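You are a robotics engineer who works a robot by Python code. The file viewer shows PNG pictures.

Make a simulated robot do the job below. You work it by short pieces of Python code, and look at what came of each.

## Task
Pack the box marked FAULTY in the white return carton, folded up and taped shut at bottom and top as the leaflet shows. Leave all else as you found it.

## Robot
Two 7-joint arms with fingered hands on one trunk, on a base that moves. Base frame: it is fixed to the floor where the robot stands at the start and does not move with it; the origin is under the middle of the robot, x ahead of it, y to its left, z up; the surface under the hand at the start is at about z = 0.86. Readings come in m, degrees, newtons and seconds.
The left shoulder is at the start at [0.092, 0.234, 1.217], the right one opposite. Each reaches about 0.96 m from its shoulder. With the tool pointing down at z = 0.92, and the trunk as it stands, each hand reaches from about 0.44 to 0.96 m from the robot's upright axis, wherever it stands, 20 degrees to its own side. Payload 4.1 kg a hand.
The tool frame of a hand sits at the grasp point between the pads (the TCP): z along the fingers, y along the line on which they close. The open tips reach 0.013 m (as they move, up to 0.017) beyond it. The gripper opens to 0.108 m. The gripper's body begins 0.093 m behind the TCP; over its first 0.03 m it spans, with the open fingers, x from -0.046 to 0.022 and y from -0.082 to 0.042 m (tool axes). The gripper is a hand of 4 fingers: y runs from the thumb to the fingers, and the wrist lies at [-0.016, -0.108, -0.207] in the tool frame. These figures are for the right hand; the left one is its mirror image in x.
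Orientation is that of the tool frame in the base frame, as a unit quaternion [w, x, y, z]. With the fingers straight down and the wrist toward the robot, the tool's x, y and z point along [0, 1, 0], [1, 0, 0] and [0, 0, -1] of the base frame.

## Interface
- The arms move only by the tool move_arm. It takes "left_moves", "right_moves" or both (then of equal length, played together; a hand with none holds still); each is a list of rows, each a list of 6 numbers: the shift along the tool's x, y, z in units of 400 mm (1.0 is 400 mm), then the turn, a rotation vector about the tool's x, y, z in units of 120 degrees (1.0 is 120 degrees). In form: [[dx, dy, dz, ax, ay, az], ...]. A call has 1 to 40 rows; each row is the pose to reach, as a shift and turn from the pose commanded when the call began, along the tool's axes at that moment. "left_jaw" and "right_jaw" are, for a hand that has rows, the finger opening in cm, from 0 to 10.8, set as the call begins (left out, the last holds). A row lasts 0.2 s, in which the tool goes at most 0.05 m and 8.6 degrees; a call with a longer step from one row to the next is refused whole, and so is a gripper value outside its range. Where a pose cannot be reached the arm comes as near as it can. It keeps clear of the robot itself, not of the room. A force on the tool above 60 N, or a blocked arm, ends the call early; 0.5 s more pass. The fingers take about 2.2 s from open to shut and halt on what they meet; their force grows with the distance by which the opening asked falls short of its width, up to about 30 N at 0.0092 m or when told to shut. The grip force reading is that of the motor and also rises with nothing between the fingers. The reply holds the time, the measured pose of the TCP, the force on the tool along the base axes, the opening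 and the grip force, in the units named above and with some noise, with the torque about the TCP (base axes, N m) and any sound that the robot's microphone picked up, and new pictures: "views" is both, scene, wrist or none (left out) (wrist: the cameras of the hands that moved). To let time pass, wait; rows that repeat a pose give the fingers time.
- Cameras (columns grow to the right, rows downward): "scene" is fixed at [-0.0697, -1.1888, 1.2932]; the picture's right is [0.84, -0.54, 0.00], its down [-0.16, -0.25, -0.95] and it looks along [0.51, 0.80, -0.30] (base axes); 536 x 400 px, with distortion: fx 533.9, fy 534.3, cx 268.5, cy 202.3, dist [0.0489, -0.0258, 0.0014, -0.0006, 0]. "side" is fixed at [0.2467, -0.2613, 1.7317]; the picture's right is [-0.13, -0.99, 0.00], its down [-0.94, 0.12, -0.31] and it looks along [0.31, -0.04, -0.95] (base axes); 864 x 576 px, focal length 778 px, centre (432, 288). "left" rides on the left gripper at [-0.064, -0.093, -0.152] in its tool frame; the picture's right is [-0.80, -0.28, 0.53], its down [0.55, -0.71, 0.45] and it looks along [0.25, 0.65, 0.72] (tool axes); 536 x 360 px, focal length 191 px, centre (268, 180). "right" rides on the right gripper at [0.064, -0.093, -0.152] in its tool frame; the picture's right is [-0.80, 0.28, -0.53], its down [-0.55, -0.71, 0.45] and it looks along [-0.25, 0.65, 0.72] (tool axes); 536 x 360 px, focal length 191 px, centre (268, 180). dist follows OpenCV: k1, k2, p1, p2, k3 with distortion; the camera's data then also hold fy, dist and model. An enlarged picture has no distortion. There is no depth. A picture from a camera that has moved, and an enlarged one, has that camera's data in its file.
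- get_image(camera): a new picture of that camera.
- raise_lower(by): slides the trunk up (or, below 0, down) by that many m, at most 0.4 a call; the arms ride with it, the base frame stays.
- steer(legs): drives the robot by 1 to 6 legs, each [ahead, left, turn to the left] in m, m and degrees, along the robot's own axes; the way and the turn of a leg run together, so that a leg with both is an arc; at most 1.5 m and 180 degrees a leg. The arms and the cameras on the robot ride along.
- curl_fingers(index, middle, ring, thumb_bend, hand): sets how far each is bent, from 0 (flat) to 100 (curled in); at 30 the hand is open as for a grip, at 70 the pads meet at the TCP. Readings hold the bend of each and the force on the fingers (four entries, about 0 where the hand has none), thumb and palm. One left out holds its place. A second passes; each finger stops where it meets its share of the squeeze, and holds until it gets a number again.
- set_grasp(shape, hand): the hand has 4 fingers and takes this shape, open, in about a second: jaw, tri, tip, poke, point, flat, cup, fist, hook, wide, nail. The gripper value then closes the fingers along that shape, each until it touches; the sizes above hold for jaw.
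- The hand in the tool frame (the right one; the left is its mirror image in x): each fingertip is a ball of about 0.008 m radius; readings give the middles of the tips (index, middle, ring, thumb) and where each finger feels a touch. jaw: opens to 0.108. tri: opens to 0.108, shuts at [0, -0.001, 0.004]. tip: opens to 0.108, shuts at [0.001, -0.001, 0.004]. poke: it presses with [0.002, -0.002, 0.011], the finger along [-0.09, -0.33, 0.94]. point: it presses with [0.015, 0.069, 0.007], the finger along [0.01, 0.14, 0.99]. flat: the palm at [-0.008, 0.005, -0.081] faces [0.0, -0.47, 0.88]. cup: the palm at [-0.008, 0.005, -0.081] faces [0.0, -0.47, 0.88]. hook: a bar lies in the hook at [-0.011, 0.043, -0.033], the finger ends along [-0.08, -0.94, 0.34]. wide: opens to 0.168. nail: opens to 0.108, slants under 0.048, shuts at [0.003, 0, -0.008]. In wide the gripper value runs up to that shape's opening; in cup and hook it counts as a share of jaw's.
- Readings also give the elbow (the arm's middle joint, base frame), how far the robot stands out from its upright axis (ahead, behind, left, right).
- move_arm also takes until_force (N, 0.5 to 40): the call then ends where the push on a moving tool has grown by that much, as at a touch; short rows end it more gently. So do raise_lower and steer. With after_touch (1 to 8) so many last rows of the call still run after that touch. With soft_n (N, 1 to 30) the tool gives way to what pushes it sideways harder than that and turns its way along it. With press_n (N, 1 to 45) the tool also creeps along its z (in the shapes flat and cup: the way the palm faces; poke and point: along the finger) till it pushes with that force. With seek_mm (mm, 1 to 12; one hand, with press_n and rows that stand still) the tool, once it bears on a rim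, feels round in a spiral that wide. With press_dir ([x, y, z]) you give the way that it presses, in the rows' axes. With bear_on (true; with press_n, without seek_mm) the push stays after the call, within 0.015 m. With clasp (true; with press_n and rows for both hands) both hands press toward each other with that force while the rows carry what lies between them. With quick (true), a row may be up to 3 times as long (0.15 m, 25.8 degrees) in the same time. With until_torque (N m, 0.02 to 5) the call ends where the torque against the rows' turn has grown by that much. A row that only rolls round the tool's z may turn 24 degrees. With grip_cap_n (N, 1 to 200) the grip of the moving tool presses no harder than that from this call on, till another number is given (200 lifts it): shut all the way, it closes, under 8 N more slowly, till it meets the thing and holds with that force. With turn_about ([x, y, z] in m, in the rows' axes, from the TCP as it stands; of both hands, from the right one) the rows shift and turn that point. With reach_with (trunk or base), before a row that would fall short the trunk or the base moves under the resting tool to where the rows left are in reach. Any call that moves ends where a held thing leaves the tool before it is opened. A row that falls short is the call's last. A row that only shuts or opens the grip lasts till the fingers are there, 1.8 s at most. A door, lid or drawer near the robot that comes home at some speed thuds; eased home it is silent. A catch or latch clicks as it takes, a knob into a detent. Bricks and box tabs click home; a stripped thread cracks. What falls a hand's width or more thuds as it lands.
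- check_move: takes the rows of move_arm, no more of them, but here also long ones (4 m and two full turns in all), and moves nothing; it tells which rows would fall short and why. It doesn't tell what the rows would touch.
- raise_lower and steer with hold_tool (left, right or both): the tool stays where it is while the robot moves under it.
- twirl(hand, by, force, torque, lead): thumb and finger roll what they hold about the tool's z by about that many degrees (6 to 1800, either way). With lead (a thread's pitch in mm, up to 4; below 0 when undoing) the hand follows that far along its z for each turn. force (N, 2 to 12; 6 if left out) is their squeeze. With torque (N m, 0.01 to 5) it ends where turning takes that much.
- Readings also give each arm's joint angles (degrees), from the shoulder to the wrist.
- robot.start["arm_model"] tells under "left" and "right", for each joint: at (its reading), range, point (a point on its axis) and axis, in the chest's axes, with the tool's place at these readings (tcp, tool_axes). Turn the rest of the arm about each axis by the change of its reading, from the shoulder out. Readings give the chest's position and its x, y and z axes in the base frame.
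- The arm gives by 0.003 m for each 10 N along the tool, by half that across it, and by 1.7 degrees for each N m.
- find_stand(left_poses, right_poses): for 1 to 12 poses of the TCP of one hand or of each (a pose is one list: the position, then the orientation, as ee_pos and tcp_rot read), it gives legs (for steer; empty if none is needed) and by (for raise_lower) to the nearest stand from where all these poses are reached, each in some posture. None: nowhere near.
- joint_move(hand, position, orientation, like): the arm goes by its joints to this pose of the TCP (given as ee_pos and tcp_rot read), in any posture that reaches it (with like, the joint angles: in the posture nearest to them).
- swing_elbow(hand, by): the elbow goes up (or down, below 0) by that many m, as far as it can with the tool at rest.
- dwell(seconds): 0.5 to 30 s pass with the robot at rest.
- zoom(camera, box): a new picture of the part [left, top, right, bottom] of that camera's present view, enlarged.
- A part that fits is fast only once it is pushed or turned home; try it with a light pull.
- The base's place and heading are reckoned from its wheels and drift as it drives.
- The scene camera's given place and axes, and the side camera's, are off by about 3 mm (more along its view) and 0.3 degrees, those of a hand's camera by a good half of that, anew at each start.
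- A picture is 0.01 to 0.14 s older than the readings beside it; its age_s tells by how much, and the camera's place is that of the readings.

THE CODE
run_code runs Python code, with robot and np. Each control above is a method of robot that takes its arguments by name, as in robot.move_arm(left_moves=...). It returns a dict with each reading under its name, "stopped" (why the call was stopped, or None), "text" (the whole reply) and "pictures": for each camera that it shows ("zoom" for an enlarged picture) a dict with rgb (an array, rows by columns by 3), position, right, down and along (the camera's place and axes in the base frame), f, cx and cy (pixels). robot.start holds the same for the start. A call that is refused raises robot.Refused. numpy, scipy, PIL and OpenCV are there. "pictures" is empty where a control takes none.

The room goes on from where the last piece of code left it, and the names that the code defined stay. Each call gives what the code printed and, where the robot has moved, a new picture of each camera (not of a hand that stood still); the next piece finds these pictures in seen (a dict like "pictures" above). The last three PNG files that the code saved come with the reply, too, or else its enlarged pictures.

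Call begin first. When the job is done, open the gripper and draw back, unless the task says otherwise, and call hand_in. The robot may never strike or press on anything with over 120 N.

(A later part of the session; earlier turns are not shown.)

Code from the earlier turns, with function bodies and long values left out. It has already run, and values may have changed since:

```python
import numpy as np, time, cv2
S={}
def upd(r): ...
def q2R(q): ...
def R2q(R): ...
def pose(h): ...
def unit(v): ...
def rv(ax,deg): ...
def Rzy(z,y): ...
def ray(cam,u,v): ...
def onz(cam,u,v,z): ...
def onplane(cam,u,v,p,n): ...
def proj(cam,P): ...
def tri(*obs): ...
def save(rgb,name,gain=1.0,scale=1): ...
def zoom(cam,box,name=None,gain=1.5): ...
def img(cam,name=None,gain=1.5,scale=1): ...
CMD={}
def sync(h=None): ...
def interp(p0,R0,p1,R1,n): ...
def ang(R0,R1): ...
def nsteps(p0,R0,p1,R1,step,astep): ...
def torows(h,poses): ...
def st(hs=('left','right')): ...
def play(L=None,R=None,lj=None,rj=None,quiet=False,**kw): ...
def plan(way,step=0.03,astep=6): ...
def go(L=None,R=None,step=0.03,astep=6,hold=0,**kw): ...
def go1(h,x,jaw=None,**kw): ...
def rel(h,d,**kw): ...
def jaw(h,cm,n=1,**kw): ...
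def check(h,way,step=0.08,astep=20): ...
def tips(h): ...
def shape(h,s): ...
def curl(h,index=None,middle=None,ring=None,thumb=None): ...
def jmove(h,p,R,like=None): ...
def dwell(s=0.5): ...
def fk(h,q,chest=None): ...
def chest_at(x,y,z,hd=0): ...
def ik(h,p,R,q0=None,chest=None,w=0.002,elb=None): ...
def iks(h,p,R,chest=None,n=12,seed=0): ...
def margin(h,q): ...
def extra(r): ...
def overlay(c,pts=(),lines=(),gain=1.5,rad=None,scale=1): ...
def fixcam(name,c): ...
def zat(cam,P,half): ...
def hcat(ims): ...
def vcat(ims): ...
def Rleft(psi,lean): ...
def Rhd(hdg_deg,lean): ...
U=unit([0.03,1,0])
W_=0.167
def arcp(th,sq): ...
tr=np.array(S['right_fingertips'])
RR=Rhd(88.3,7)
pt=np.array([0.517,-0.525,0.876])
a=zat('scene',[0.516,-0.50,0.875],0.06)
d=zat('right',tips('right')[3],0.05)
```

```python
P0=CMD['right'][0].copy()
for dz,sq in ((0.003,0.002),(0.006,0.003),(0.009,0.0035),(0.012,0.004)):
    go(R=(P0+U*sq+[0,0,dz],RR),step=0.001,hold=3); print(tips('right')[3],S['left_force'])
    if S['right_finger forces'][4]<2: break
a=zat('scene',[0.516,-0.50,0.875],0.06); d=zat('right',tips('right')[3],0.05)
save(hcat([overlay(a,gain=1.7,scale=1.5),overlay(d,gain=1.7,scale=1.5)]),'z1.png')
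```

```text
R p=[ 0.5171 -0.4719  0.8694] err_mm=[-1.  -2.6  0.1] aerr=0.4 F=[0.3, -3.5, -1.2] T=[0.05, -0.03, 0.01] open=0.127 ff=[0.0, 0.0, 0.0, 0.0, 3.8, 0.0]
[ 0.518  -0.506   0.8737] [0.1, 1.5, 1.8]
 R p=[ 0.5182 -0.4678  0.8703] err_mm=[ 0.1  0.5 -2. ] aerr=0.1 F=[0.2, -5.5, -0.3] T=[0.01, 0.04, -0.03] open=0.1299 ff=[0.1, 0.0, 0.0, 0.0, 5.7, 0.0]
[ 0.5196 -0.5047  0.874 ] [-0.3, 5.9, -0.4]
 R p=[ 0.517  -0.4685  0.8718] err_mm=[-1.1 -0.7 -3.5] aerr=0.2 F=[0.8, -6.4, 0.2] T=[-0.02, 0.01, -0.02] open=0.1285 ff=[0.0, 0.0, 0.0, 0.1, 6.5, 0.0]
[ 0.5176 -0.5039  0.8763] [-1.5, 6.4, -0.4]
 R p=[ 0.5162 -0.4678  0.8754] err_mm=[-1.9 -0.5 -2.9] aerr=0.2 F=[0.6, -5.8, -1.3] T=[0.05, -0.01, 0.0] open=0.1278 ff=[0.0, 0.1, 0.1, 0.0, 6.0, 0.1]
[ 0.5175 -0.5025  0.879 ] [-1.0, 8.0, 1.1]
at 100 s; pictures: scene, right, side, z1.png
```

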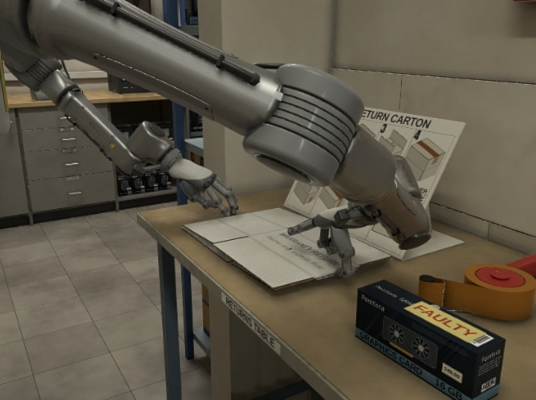

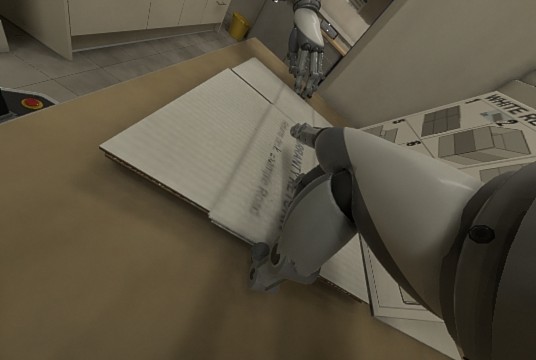

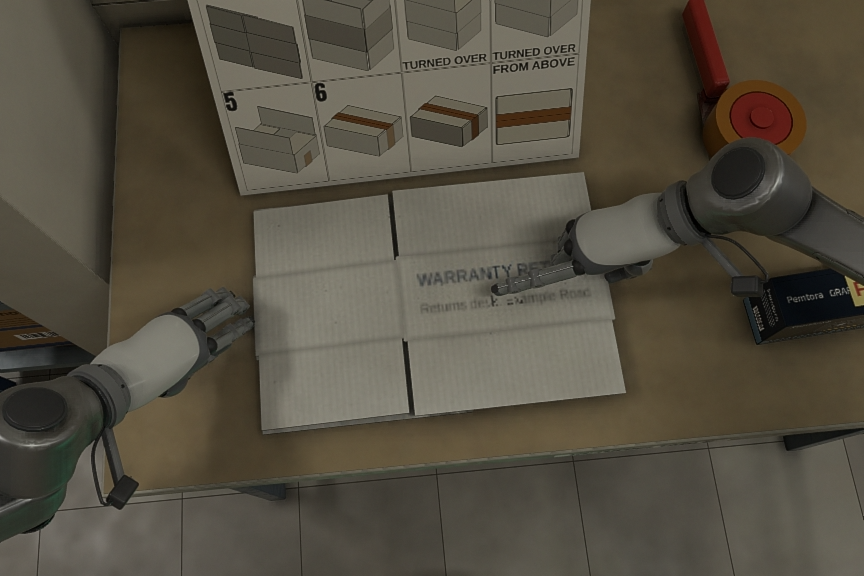

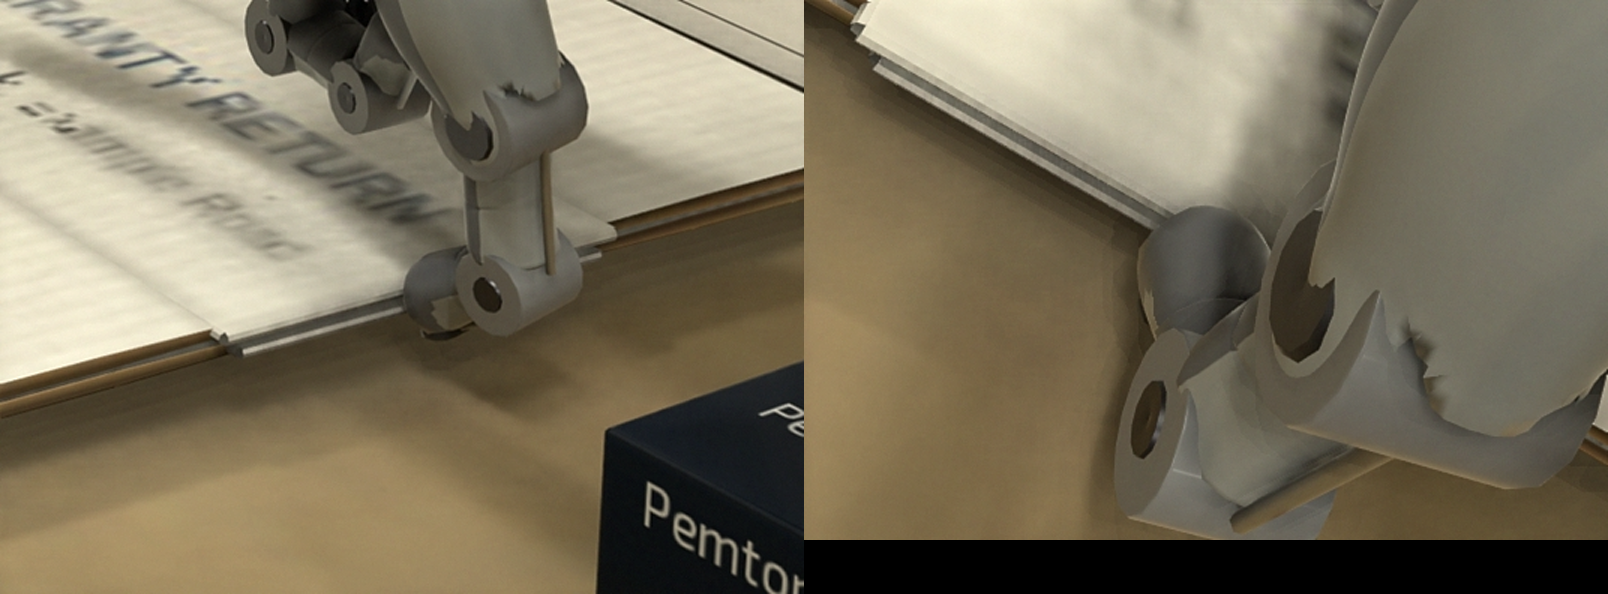

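```python
def seeopen():
    b=zat('scene',[0.42,-0.30,0.89],0.2); d=zat('right',tips('right')[3],0.07)
    save(hcat([overlay(b,gain=1.6,scale=1.5),overlay(d,gain=1.6,scale=1.5)]),'z1.png')
for dz,sq in ((0.016,0.005),(0.020,0.006),(0.025,0.007),(0.030,0.008)):
    go(R=(P0+U*sq+[0,0,dz],RR),step=0.001,hold=3); print(tips('right')[3],S['left_force'],tips('left')[0])
    if S['right_finger forces'][4]<2: break
seeopen()
```

```text
R p=[ 0.518  -0.4681  0.8796] err_mm=[-0.1 -1.8 -2.7] aerr=0.1 F=[-0.1, -7.0, -0.8] T=[0.0, -0.01, -0.05] open=0.1294 ff=[0.0, 0.0, 0.0, 0.0, 7.7, 0.0]
[ 0.5186 -0.5053  0.8832] [-0.9, 7.5, 0.5] [ 0.5217 -0.0802  0.8668]
 R p=[ 0.5181 -0.4666  0.8845] err_mm=[-0.1 -1.3 -1.8] aerr=0.1 F=[-0.7, -6.5, 0.7] T=[0.04, 0.01, -0.04] open=0.1295 ff=[0.2, 0.1, 0.0, 0.0, 7.0, 0.0]
[ 0.5187 -0.5038  0.8881] [-1.0, 6.3, 0.3] [ 0.5219 -0.0801  0.8666]
 R p=[ 0.5169 -0.4653  0.8876] err_mm=[-1.3 -1.  -3.7] aerr=0.2 F=[0.5, -4.3, -0.5] T=[0.02, 0.03, 0.0] open=0.1275 ff=[0.0, 0.1, 0.1, 0.0, 3.8, 0.0]
[ 0.518  -0.4998  0.8916] [0.8, 1.2, 2.9] [ 0.5189 -0.0775  0.8663]
 R p=[ 0.5183 -0.4639  0.8944] err_mm=[ 0.1 -0.6 -1.9] aerr=0.2 F=[0.4, -6.2, 0.1] T=[0.03, 0.0, 0.0] open=0.1276 ff=[0.0, 0.0, 0.0, 0.0, 5.5, 0.0]
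[ 0.5193 -0.4984  0.8984] [1.1, 4.3, 2.8] [ 0.5194 -0.0779  0.8652]
at 109 s; pictures: scene, right, side, z1.png
```

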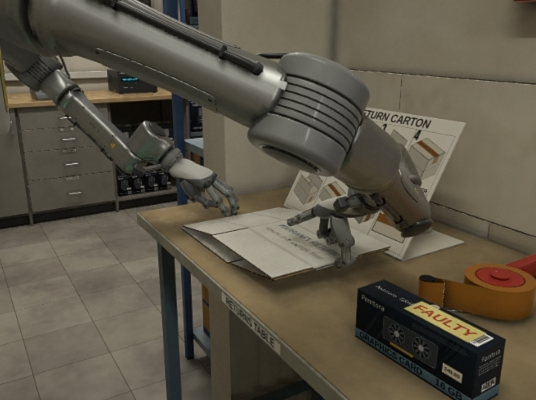

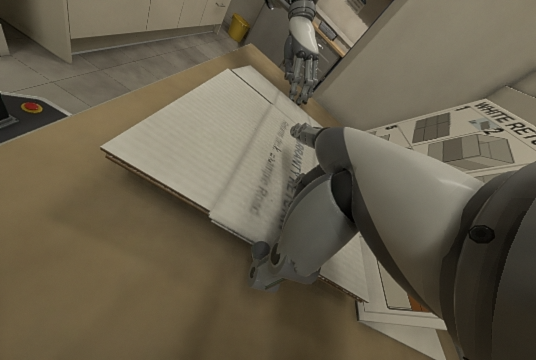

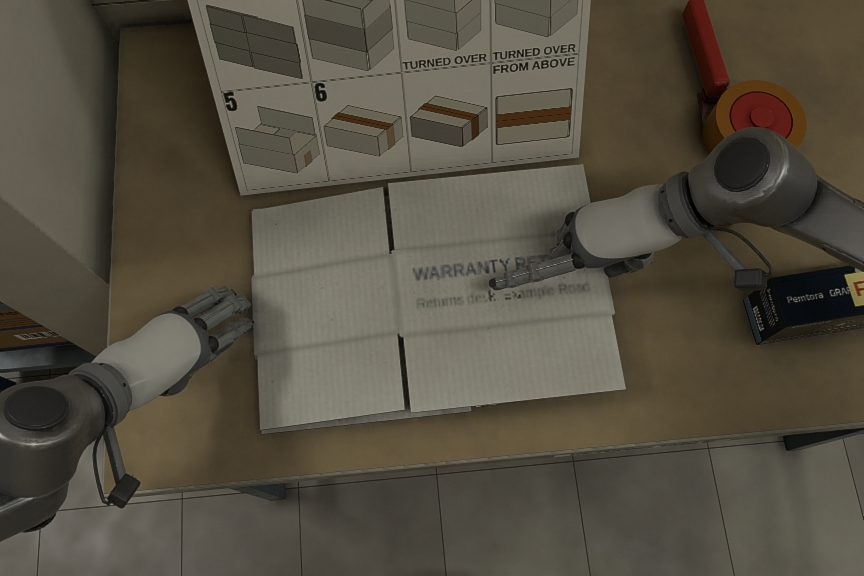

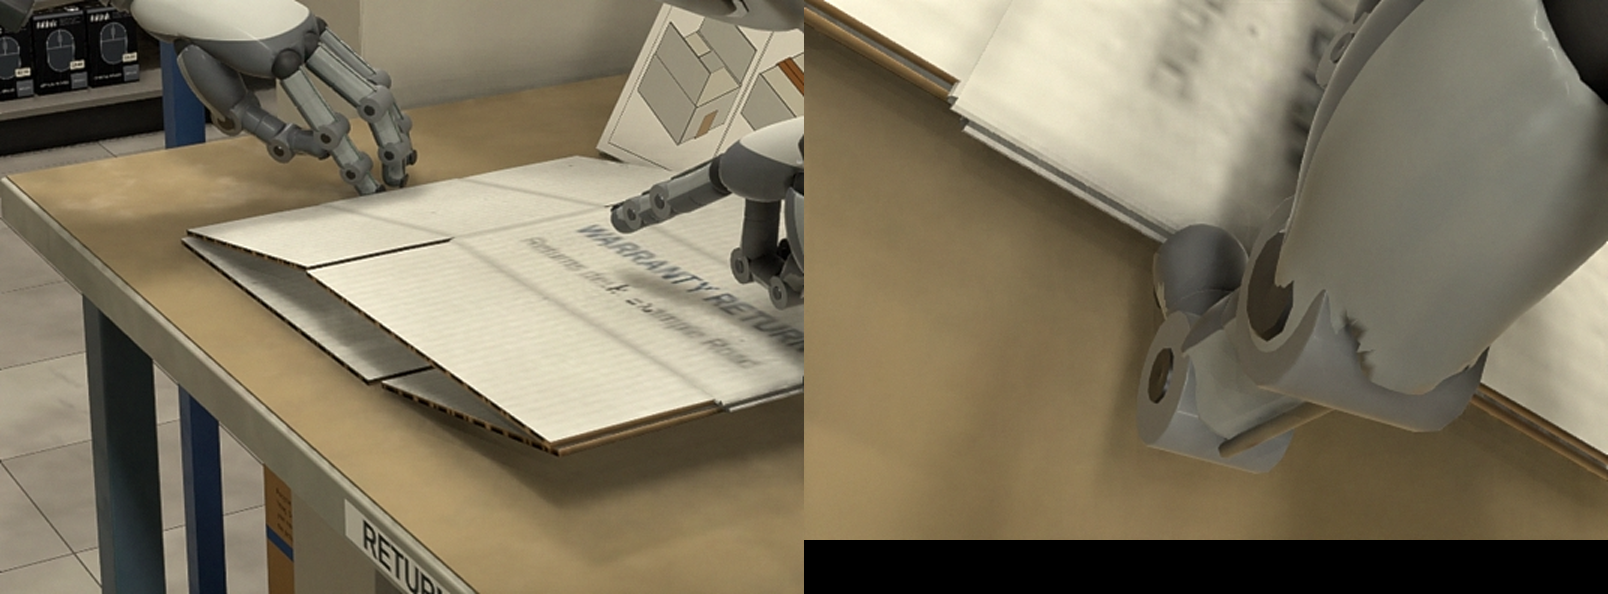

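```python
P1=CMD['right'][0].copy(); th0=11
def arcp(th,sq=0): 
    t=np.radians(th); t0=np.radians(th0)
    return P1+U*(W_*(np.cos(t0)-np.cos(t))+sq)+np.array([0,0,W_*(np.sin(t)-np.sin(t0))])
sq=0
for th in (14,18,22,27,32,38,45):
    go(R=(arcp(th,sq),RR),step=0.002,hold=2,quiet=True); print(th,sq,tips('right')[3],S['right_force'],S['right_finger forces'],S['left_force'],S['left_finger forces'][:2],tips('left')[0])
    f=S['right_finger forces'][4]
    if f<0.3: break
    if f>8: sq-=0.0015
    if f<2.5: sq+=0.001
seeopen()
```

```text
14 0 [ 0.5202 -0.5006  0.9059] [-0.9, -6.8, -0.4] [0.0, 0.1, 0.0, 0.1, 6.4, 0.1] [0.6, 6.1, 0.2] [8.1, 0.1] [ 0.5218 -0.0804  0.8654]
18 0 [ 0.5195 -0.4957  0.9192] [-0.5, -8.0, 0.4] [0.1, 0.0, 0.1, 0.1, 7.5, 0.0] [-0.6, 7.7, 0.3] [9.7, 0.1] [ 0.5224 -0.0801  0.8655]
22 0 [ 0.5195 -0.4931  0.9295] [0.6, -5.9, 2.2] [0.1, 0.1, 0.0, 0.1, 5.8, 0.1] [0.8, 3.1, 1.0] [5.5, 0.0] [ 0.5215 -0.079   0.8653]
27 0 [ 0.5192 -0.4871  0.942 ] [1.2, -8.9, 3.5] [0.0, 0.0, 0.0, 0.1, 9.3, 0.1] [0.8, 8.0, -0.5] [8.4, 0.0] [ 0.5227 -0.0785  0.867 ]
32 -0.0015 [ 0.5196 -0.4789  0.9548] [1.1, -6.6, 2.5] [0.1, 0.0, 0.0, 0.0, 6.8, 0.1] [-0.7, 5.2, -0.7] [6.2, 0.0] [ 0.522  -0.079   0.8681]
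38 -0.0015 [ 0.5191 -0.4679  0.9704] [0.0, -7.8, 3.9] [0.0, 0.1, 0.0, 0.0, 8.3, 0.0] [0.2, 7.5, 0.2] [8.5, 0.0] [ 0.5215 -0.0789  0.8675]
45 -0.003 [ 0.5215 -0.4569  0.9867] [-0.3, -4.7, 3.1] [0.1, 0.0, 0.1, 0.1, 6.2, 0.1] [-0.6, 6.6, -1.4] [7.8, 0.1] [ 0.5217 -0.0808  0.8676]
at 125 s; pictures: scene, right, side, z1.png
```

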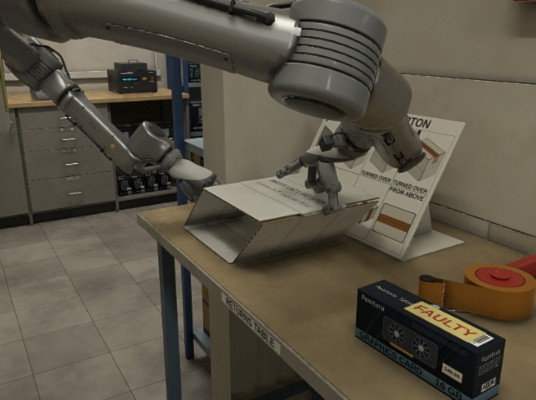

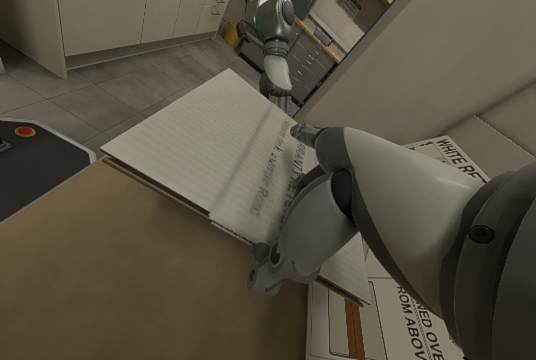

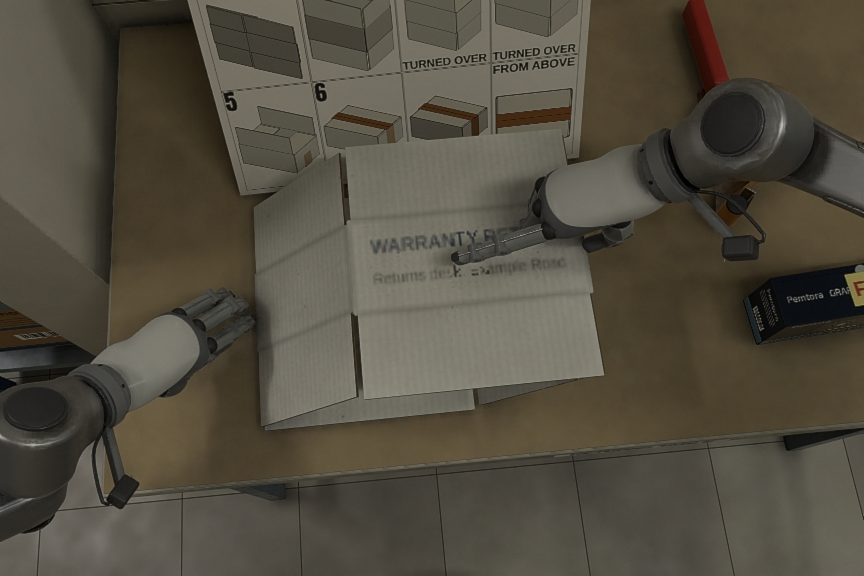

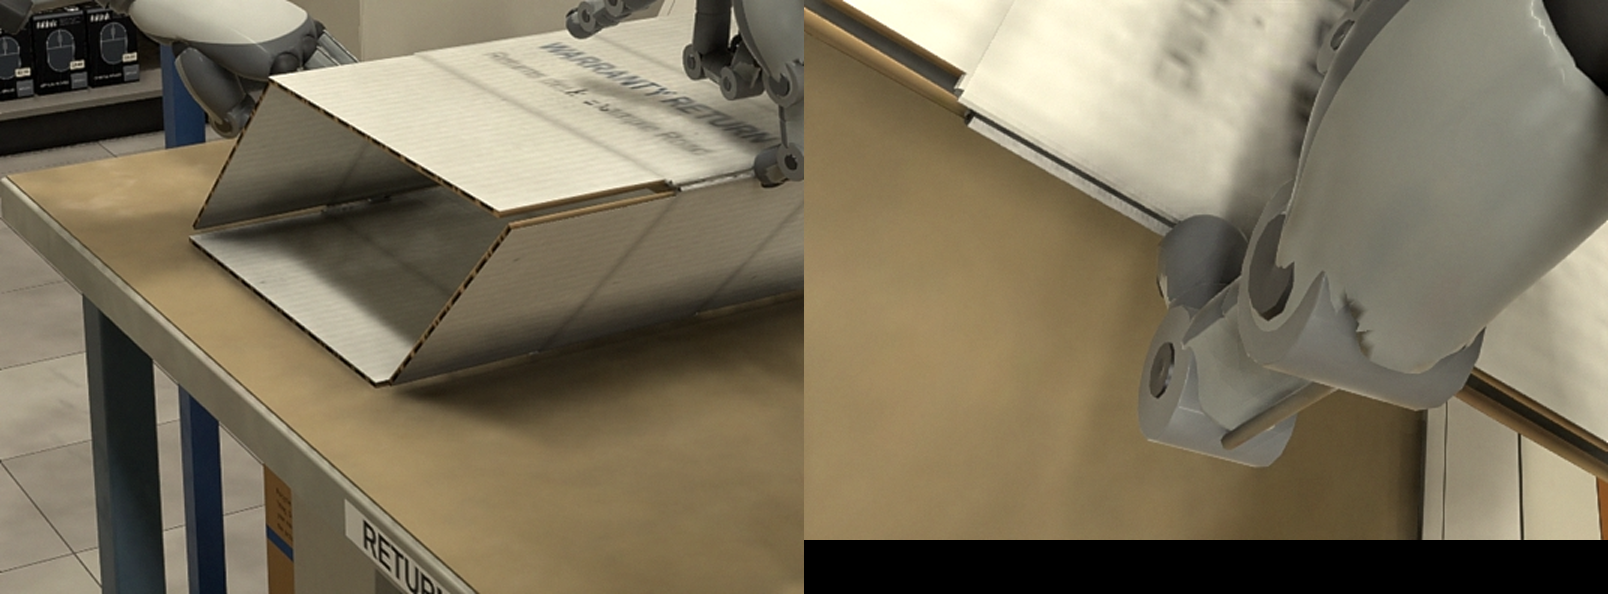

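```python
P1=CMD['right'][0].copy(); th0=46
def arcp(th,dr=0): 
    t=np.radians(th); t0=np.radians(th0)
    return P1+U*(W_*np.cos(t0)-(W_+dr)*np.cos(t))+np.array([0,0,(W_+dr)*np.sin(t)-W_*np.sin(t0)])
dr=0.0005
for th in (50,55,60,66,72,78,84):
    go(R=(arcp(th,dr),RR),step=0.003,hold=3,quiet=True); print(th,dr,tips('right')[3],S['right_force'],S['right_finger forces'],S['left_force'],S['left_finger forces'][:2],tips('left')[0])
    f=S['right_finger forces'][4]
    if f<0.2: break
    if f>5: dr+=0.001
seeopen()
```

```text
50 0.0005 [ 0.5207 -0.4499  0.9934] [-0.2, -4.6, 2.9] [0.0, 0.0, 0.0, 0.0, 5.9, 0.0] [2.4, -0.3, 2.3] [3.4, 0.0] [ 0.5191 -0.0783  0.8647]
55 0.0015 [ 0.5228 -0.4357  1.0037] [0.4, -3.7, 3.3] [0.0, 0.1, 0.1, 0.0, 6.6, 0.1] [0.4, 3.3, 2.7] [6.5, 0.0] [ 0.5199 -0.0796  0.8644]
60 0.0025 [ 0.5219 -0.4232  1.0147] [0.1, -4.2, 4.6] [0.0, 0.1, 0.0, 0.0, 10.1, 0.0] [-0.3, 4.8, 0.0] [5.9, 0.0] [ 0.5216 -0.0797  0.8663]
66 0.0035 [ 0.5224 -0.4087  1.0227] [0.9, -3.4, 4.7] [0.0, 0.0, 0.1, 0.1, 6.2, 0.1] [-0.1, 2.9, 1.3] [5.2, 0.0] [ 0.5202 -0.0786  0.8655]
72 0.0045000000000000005 [ 0.5222 -0.3907  1.0304] [0.1, -2.7, 3.5] [0.0, 0.0, 0.1, 0.1, 5.3, 0.0] [0.0, 5.7, 0.5] [5.6, 0.0] [ 0.5213 -0.0806  0.867 ]
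78 0.0055000000000000005 [ 0.5214 -0.3701  1.0357] [0.3, -2.3, 3.1] [0.0, 0.0, 0.1, 0.1, 4.0, 0.0] [0.9, 3.9, -1.5] [4.5, 0.0] [ 0.5219 -0.0832  0.8673]
84 0.0055000000000000005 [ 0.5217 -0.3528  1.0377] [1.2, -1.7, 2.8] [0.0, 0.0, 0.0, 0.1, 2.8, 0.1] [-0.1, 1.2, -0.7] [2.4, 0.0] [ 0.5225 -0.083   0.8675]
at 140 s; pictures: scene, right, side, z1.png
```

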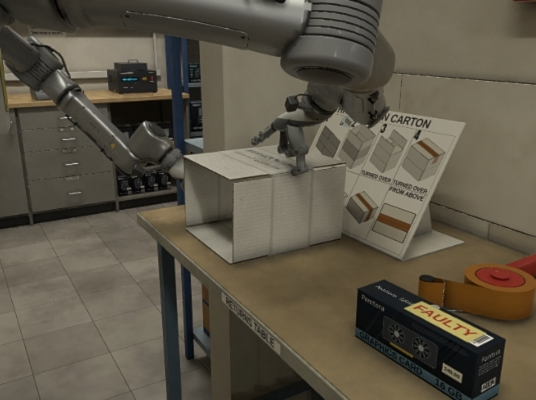

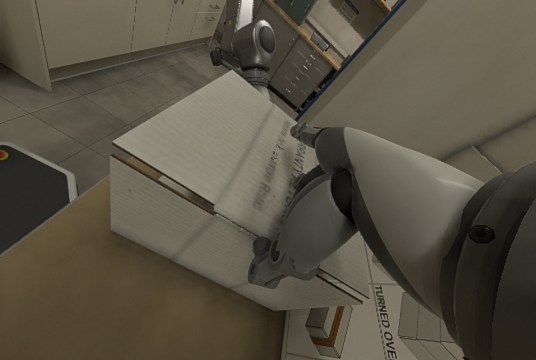

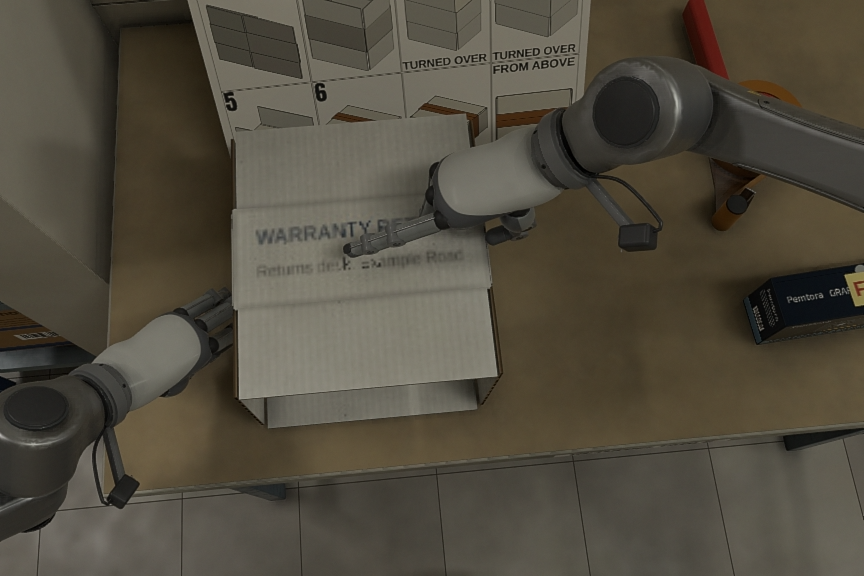

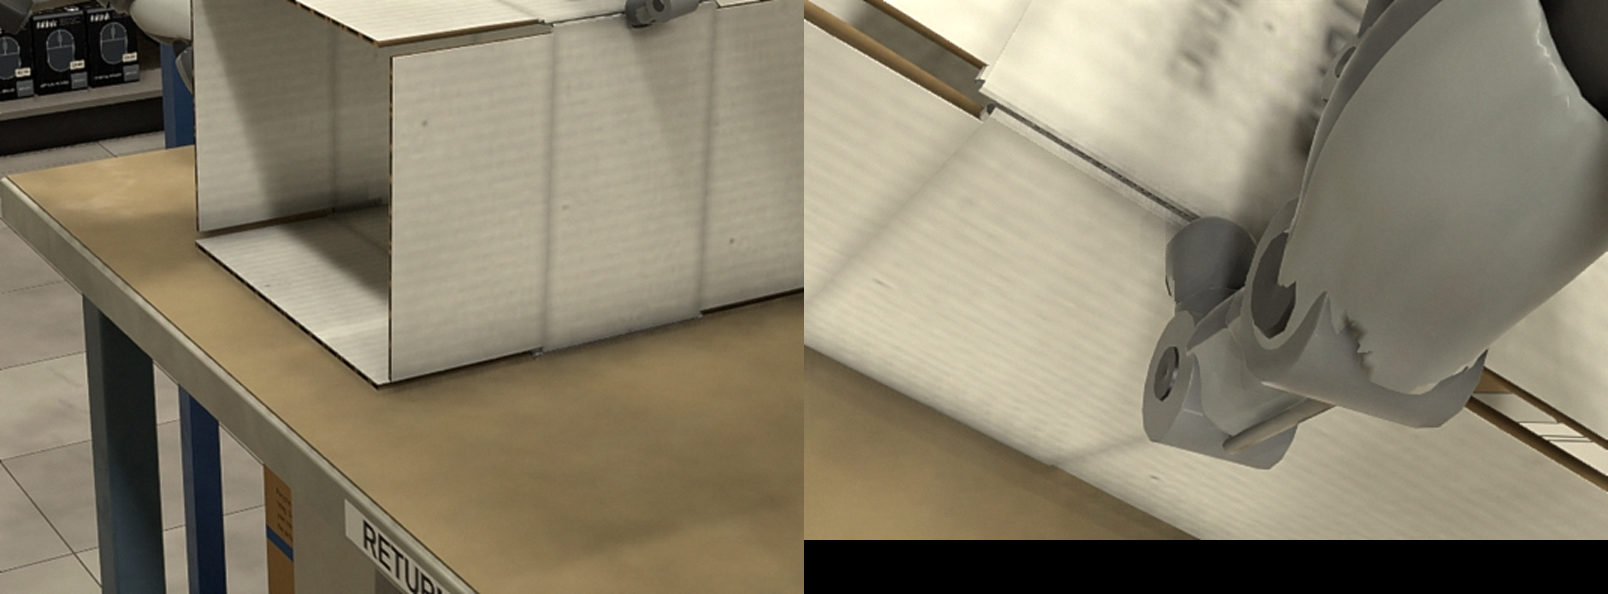

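```python
go(R=(arcp(90,dr),RR),step=0.003,hold=3); st(['left'])
a=zat('side',[0.52,-0.22,1.03],0.22)
go(R=(arcp(84,dr),RR),step=0.003,hold=3); 
go(R=(arcp(78,dr-0.005),RR),step=0.003,hold=3); 
go(R=(arcp(72,dr-0.01),RR),step=0.003,hold=3); st(['left'])
b=zat('side',[0.52,-0.22,1.03],0.22)
save(hcat([overlay(a,gain=1.6),overlay(b,gain=1.6)]),'z1.png')
```

```text
R p=[ 0.523  -0.3031  1.0343] err_mm=[-0.   1.4 -0.6] aerr=0.4 F=[-0.5, -1.3, 1.6] T=[-0.02, -0.02, 0.01] open=0.1237 ff=[0.0, 0.0, 0.0, 0.1, 1.6, 0.1]
 L p=[ 0.4911 -0.0242  0.8594] err_mm=[ 1.7  4.9 -0.5] aerr=0.5 F=[0.7, -0.4, -0.1] T=[0.0, 0.02, -0.05] open=0.0311 ff=[0.1, 0.1, 0.0, 0.0, 0.0, 0.0]
 R p=[ 0.5232 -0.3215  1.033 ] err_mm=[ 0.7  1.  -0.9] aerr=0.4 F=[0.5, -0.7, 0.7] T=[-0.03, -0.02, 0.0] open=0.1238 ff=[0.1, 0.0, 0.0, 0.0, 1.2, 0.1]
 R p=[ 0.5217 -0.3384  1.0238] err_mm=[-0.3  0.9 -2.4] aerr=0.4 F=[-0.2, -1.2, 0.6] T=[0.0, -0.02, -0.01] open=0.1239 ff=[0.0, 0.0, 0.0, 0.0, 0.4, 0.0]
 R p=[ 0.5201 -0.3542  1.0148] err_mm=[-1.4  0.5 -2.1] aerr=0.4 F=[0.2, -0.2, -0.7] T=[-0.03, 0.01, 0.0] open=0.1238 ff=[0.0, 0.1, 0.0, 0.0, 0.3, 0.0]
 L p=[ 0.4912 -0.0244  0.8594] err_mm=[ 1.8  4.7 -0.5] aerr=0.5 F=[0.4, 0.2, -0.4] T=[0.01, -0.01, -0.01] open=0.0307 ff=[0.0, 0.0, 0.1, 0.0, 0.0, 0.0]
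at 149 s; pictures: scene, right, side, z1.png
```

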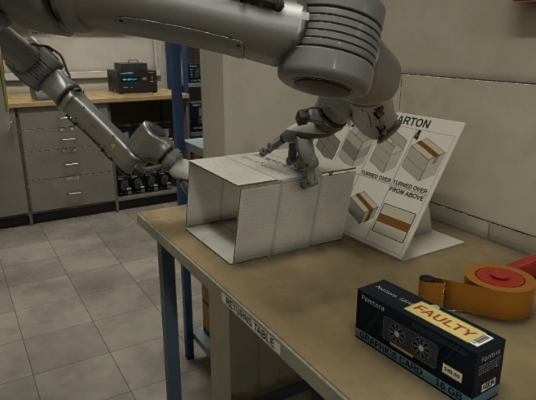

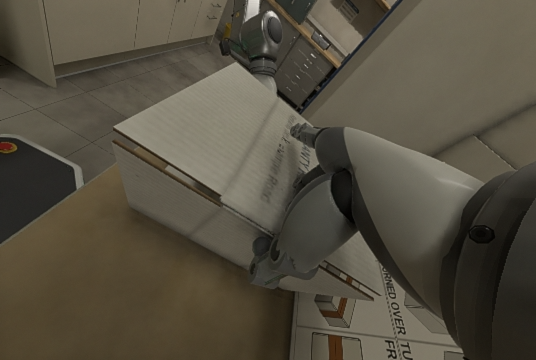

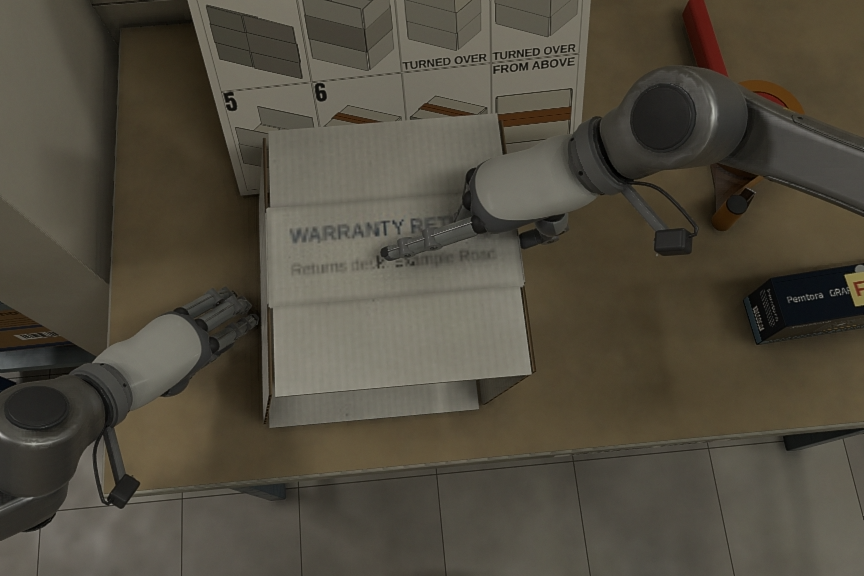

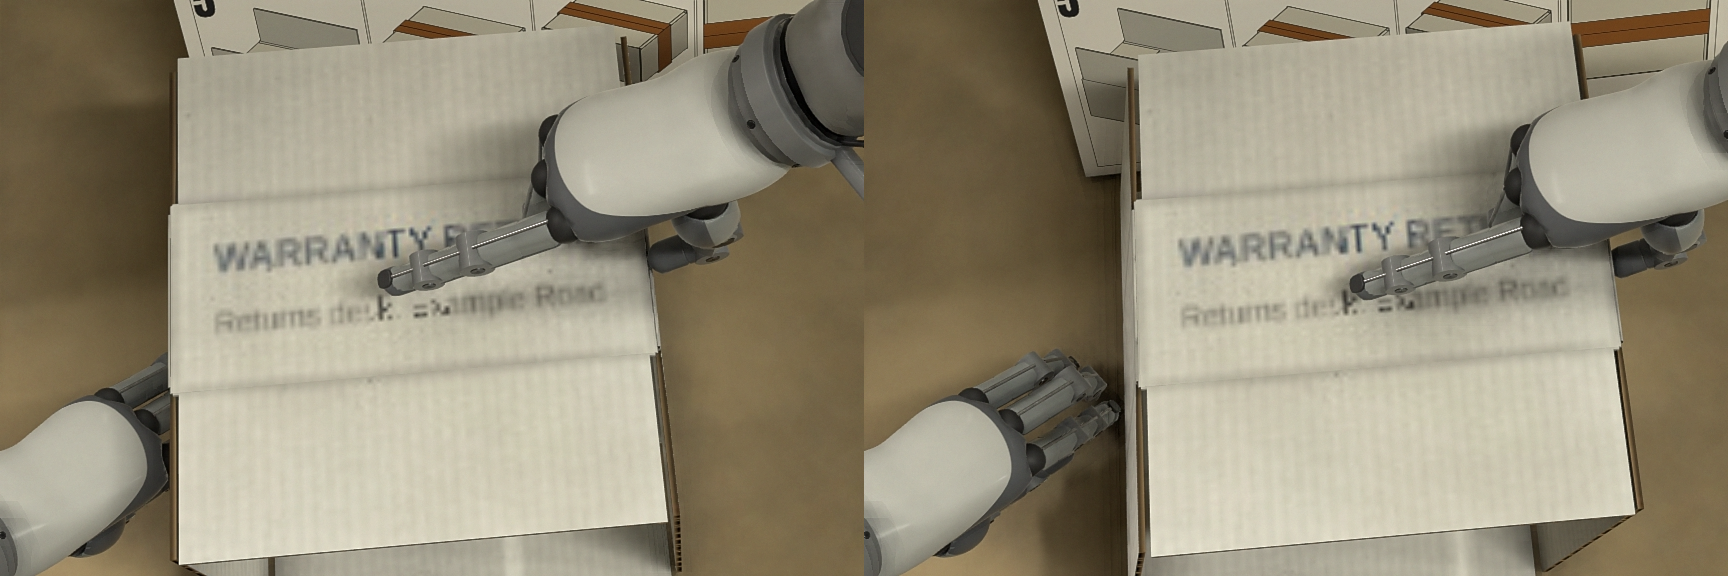

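```python
go(R=(arcp(80,0.0),RR),step=0.004)
tl=np.array(S['left_fingertips']); RL=Rhd(-55,23)@rv([0,1,0],12); print((RL@tl.T).T)
go(L=(np.array([0.522,-0.081,0.8685])-RL@tl[0],RL),astep=3); print(tips('left'))
for th in (86,92,98,104,108,112):
    go(R=(arcp(th,0.001),RR),step=0.003,hold=3,quiet=True); print(th,tips('right')[3],S['right_force'],S['right_finger forces'],S['left_force'],S['left_finger forces'],tips('left')[0])
def seeopen():
    b=zat('scene',[0.42,-0.25,0.95],0.22); d=zat('side',[0.50,-0.2,1.0],0.22)
    save(hcat([overlay(b,gain=1.6,scale=1.45),overlay(d,gain=1.6)]),'z1.png')
seeopen()
```

```text
R p=[ 0.522  -0.3324  1.0238] err_mm=[-0.1  1.1 -3.1] aerr=0.3 F=[-0.5, -0.3, 0.0] T=[0.03, 0.01, 0.0] open=0.1241 ff=[0.0, 0.0, 0.0, 0.0, 0.7, 0.0]
[[ 0.0294 -0.059   0.025 ]
 [ 0.0433 -0.0466  0.025 ]
 [ 0.0563 -0.0324  0.0327]
 [-0.0026 -0.03    0.0437]]
 L p=[ 0.4933 -0.0195  0.8442] err_mm=[0.7 2.5 0.7] aerr=0.3 F=[0.3, 0.2, -0.1] T=[0.0, -0.03, 0.02] open=0.0316 ff=[0.2, 0.0, 0.0, 0.1, 0.1, 0.0]
[[ 0.5221 -0.0757  0.8681]
 [ 0.5367 -0.0658  0.8694]
 [ 0.5496 -0.0516  0.8771]
 [ 0.4901 -0.0484  0.8871]]
86 [ 0.5213 -0.3473  1.0333] [0.6, -0.3, -0.6] [0.0, 0.0, 0.0, 0.0, 0.8, 0.0] [0.1, 0.5, 1.1] [1.5, 0.0, 0.0, 0.0, 0.1, 0.0] [ 0.5227 -0.0743  0.8654]
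92 [ 0.5222 -0.3301  1.033 ] [-1.0, -1.4, 0.4] [0.1, 0.0, 0.0, 0.1, 0.8, 0.1] [-0.1, 1.3, 1.4] [2.8, 0.1, 0.1, 0.1, 0.0, 0.1] [ 0.5229 -0.0731  0.8669]
98 [ 0.5228 -0.3125  1.0313] [0.5, -0.2, -0.5] [0.0, 0.0, 0.0, 0.1, 0.9, 0.0] [1.3, 0.6, 2.2] [4.2, 0.1, 0.1, 0.0, 0.0, 0.0] [ 0.5232 -0.0731  0.865 ]
104 [ 0.5232 -0.2937  1.0295] [-0.2, -0.9, 0.0] [0.0, 0.0, 0.0, 0.0, 0.6, 0.0] [0.3, -0.1, 0.7] [0.1, 0.1, 0.0, 0.0, 0.0, 0.0] [ 0.5232 -0.0751  0.8689]
108 [ 0.5239 -0.2838  1.025 ] [0.6, -1.7, -0.7] [0.0, 0.1, 0.0, 0.0, 0.9, 0.1] [0.5, 1.1, 0.3] [0.1, 0.1, 0.0, 0.0, 0.0, 0.1] [ 0.5234 -0.0747  0.8674]
112 [ 0.5239 -0.2726  1.02  ] [-0.3, -0.6, 1.1] [0.0, 0.1, 0.0, 0.0, 0.9, 0.0] [0.4, -0.2, 0.0] [0.2, 0.0, 0.1, 0.1, 0.0, 0.1] [ 0.5233 -0.075   0.8675]
at 166 s; pictures: scene, right, left, side, z1.png
```

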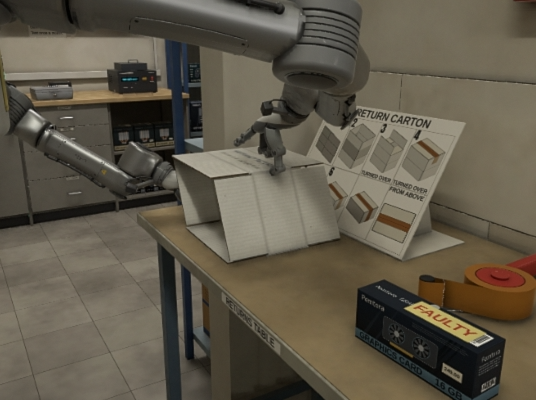

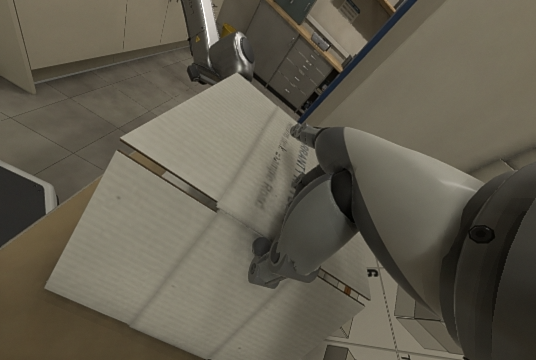

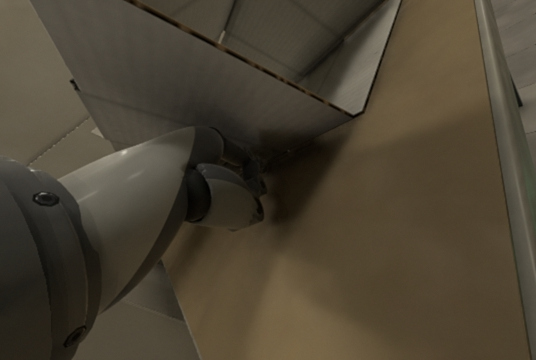

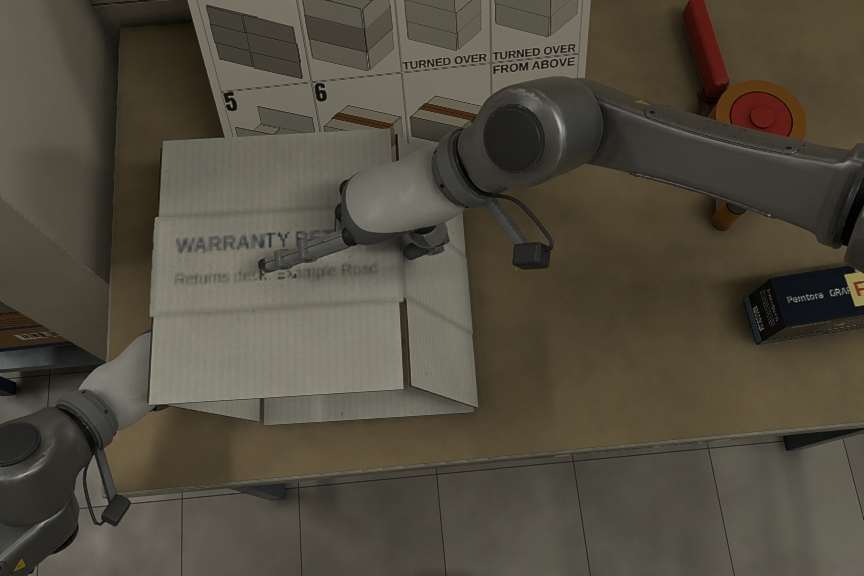

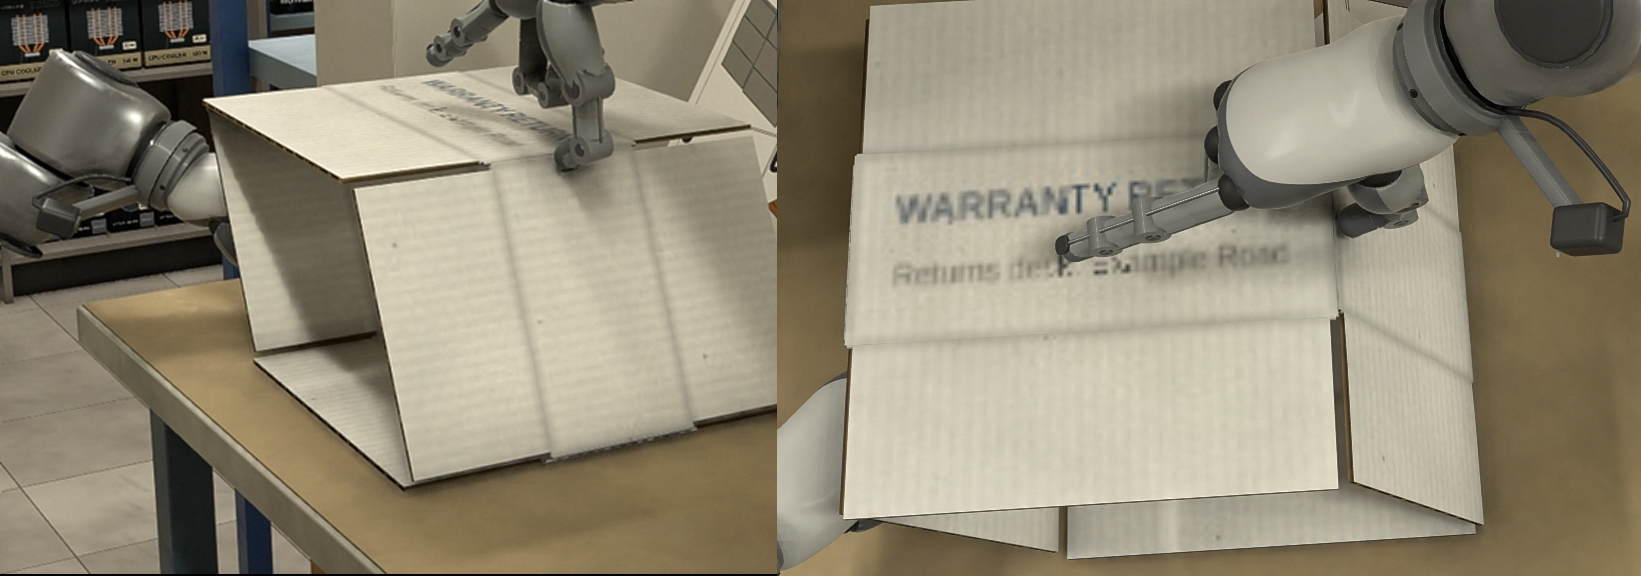

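```python
for th in (104,96,90,84,78):
    go(R=(arcp(th,-0.003),RR),step=0.004,hold=2,quiet=True); print(th,tips('right')[3],S['right_finger forces'])
seeopen()
```

```text
104 [ 0.524  -0.2964  1.0246] [0.1, 0.1, 0.1, 0.1, 0.5, 0.0]
96 [ 0.5237 -0.319   1.0292] [0.0, 0.0, 0.1, 0.0, 0.3, 0.0]
90 [ 0.5222 -0.3356  1.0301] [0.1, 0.0, 0.1, 0.1, 0.1, 0.1]
84 [ 0.5219 -0.3538  1.0276] [0.0, 0.0, 0.0, 0.0, 0.1, 0.1]
78 [ 0.5223 -0.3697  1.025 ] [0.0, 0.0, 0.0, 0.0, 0.1, 0.0]
at 174 s; pictures: scene, right, side, z1.png
```

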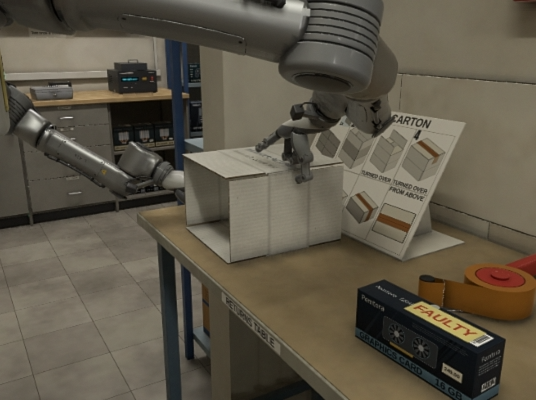

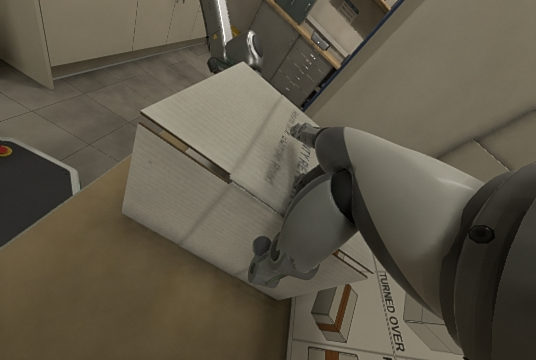

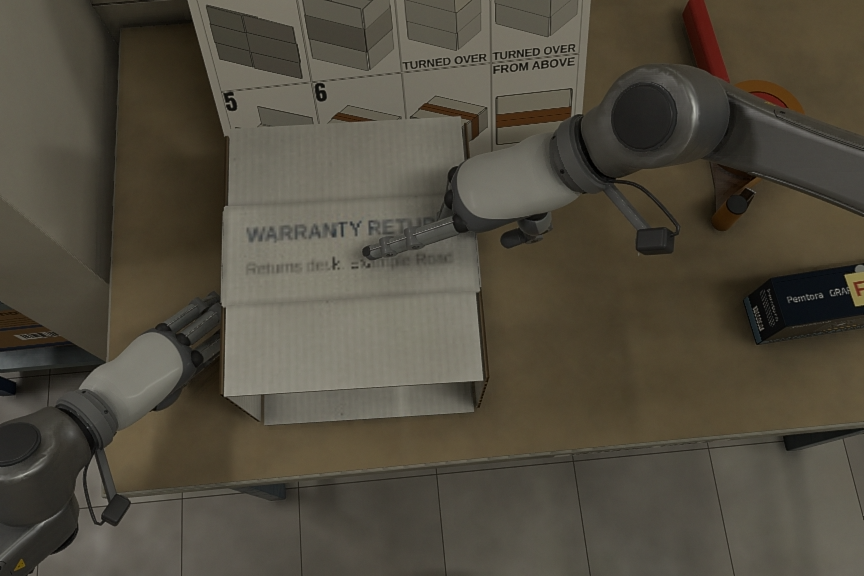

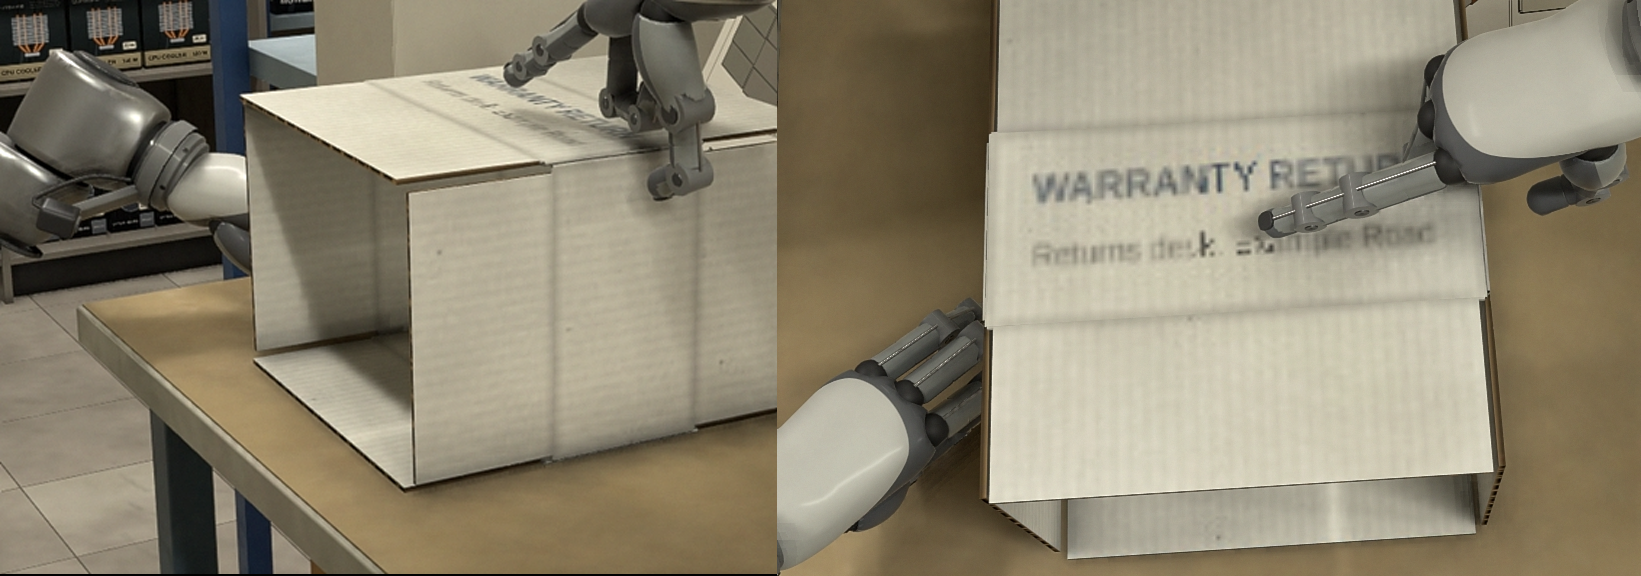

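```python
go(R=[(CMD['right'][0]+[0,-0.04,0.04],None),([0.42,-0.58,1.10],None)],L=[(CMD['left'][0]+[-0.02,0.025,0.03],None),([0.36,0.02,0.98],None)])
shape('left','jaw'); shape('right','jaw')
b=zat('scene',[0.50,-0.22,0.95],0.22); d=zat('side',[0.51,-0.21,0.98],0.24)
save(overlay(b,gain=1.6,scale=2),'z1.png'); save(overlay(d,gain=1.6,scale=1.5),'z2.png')
print(S['left_joint angles'],S['right_joint angles'])
```

```text
L p=[0.3586 0.0232 0.9787] err_mm=[-1.4  3.2 -1.3] aerr=0.5 F=[-0.5, 0.0, -0.3] T=[-0.02, 0.0, -0.01] open=0.032 ff=[0.0, 0.0, 0.0, 0.0, 0.0, 0.0]
 R p=[ 0.4187 -0.5806  1.0975] err_mm=[-1.3 -0.6 -2.5] aerr=0.3 F=[1.1, 0.1, -0.3] T=[0.0, -0.02, 0.03] open=0.123 ff=[0.0, 0.1, 0.0, 0.1, 0.0, 0.0]
[-4.4, 77.9, -40.4, 121.6, -24.8, -0.6, 64.5] [54.0, 84.6, -72.1, 97.0, -40.7, 56.9, 92.5]
at 179 s; pictures: scene, right, left, side, z1.png, z2.png
```

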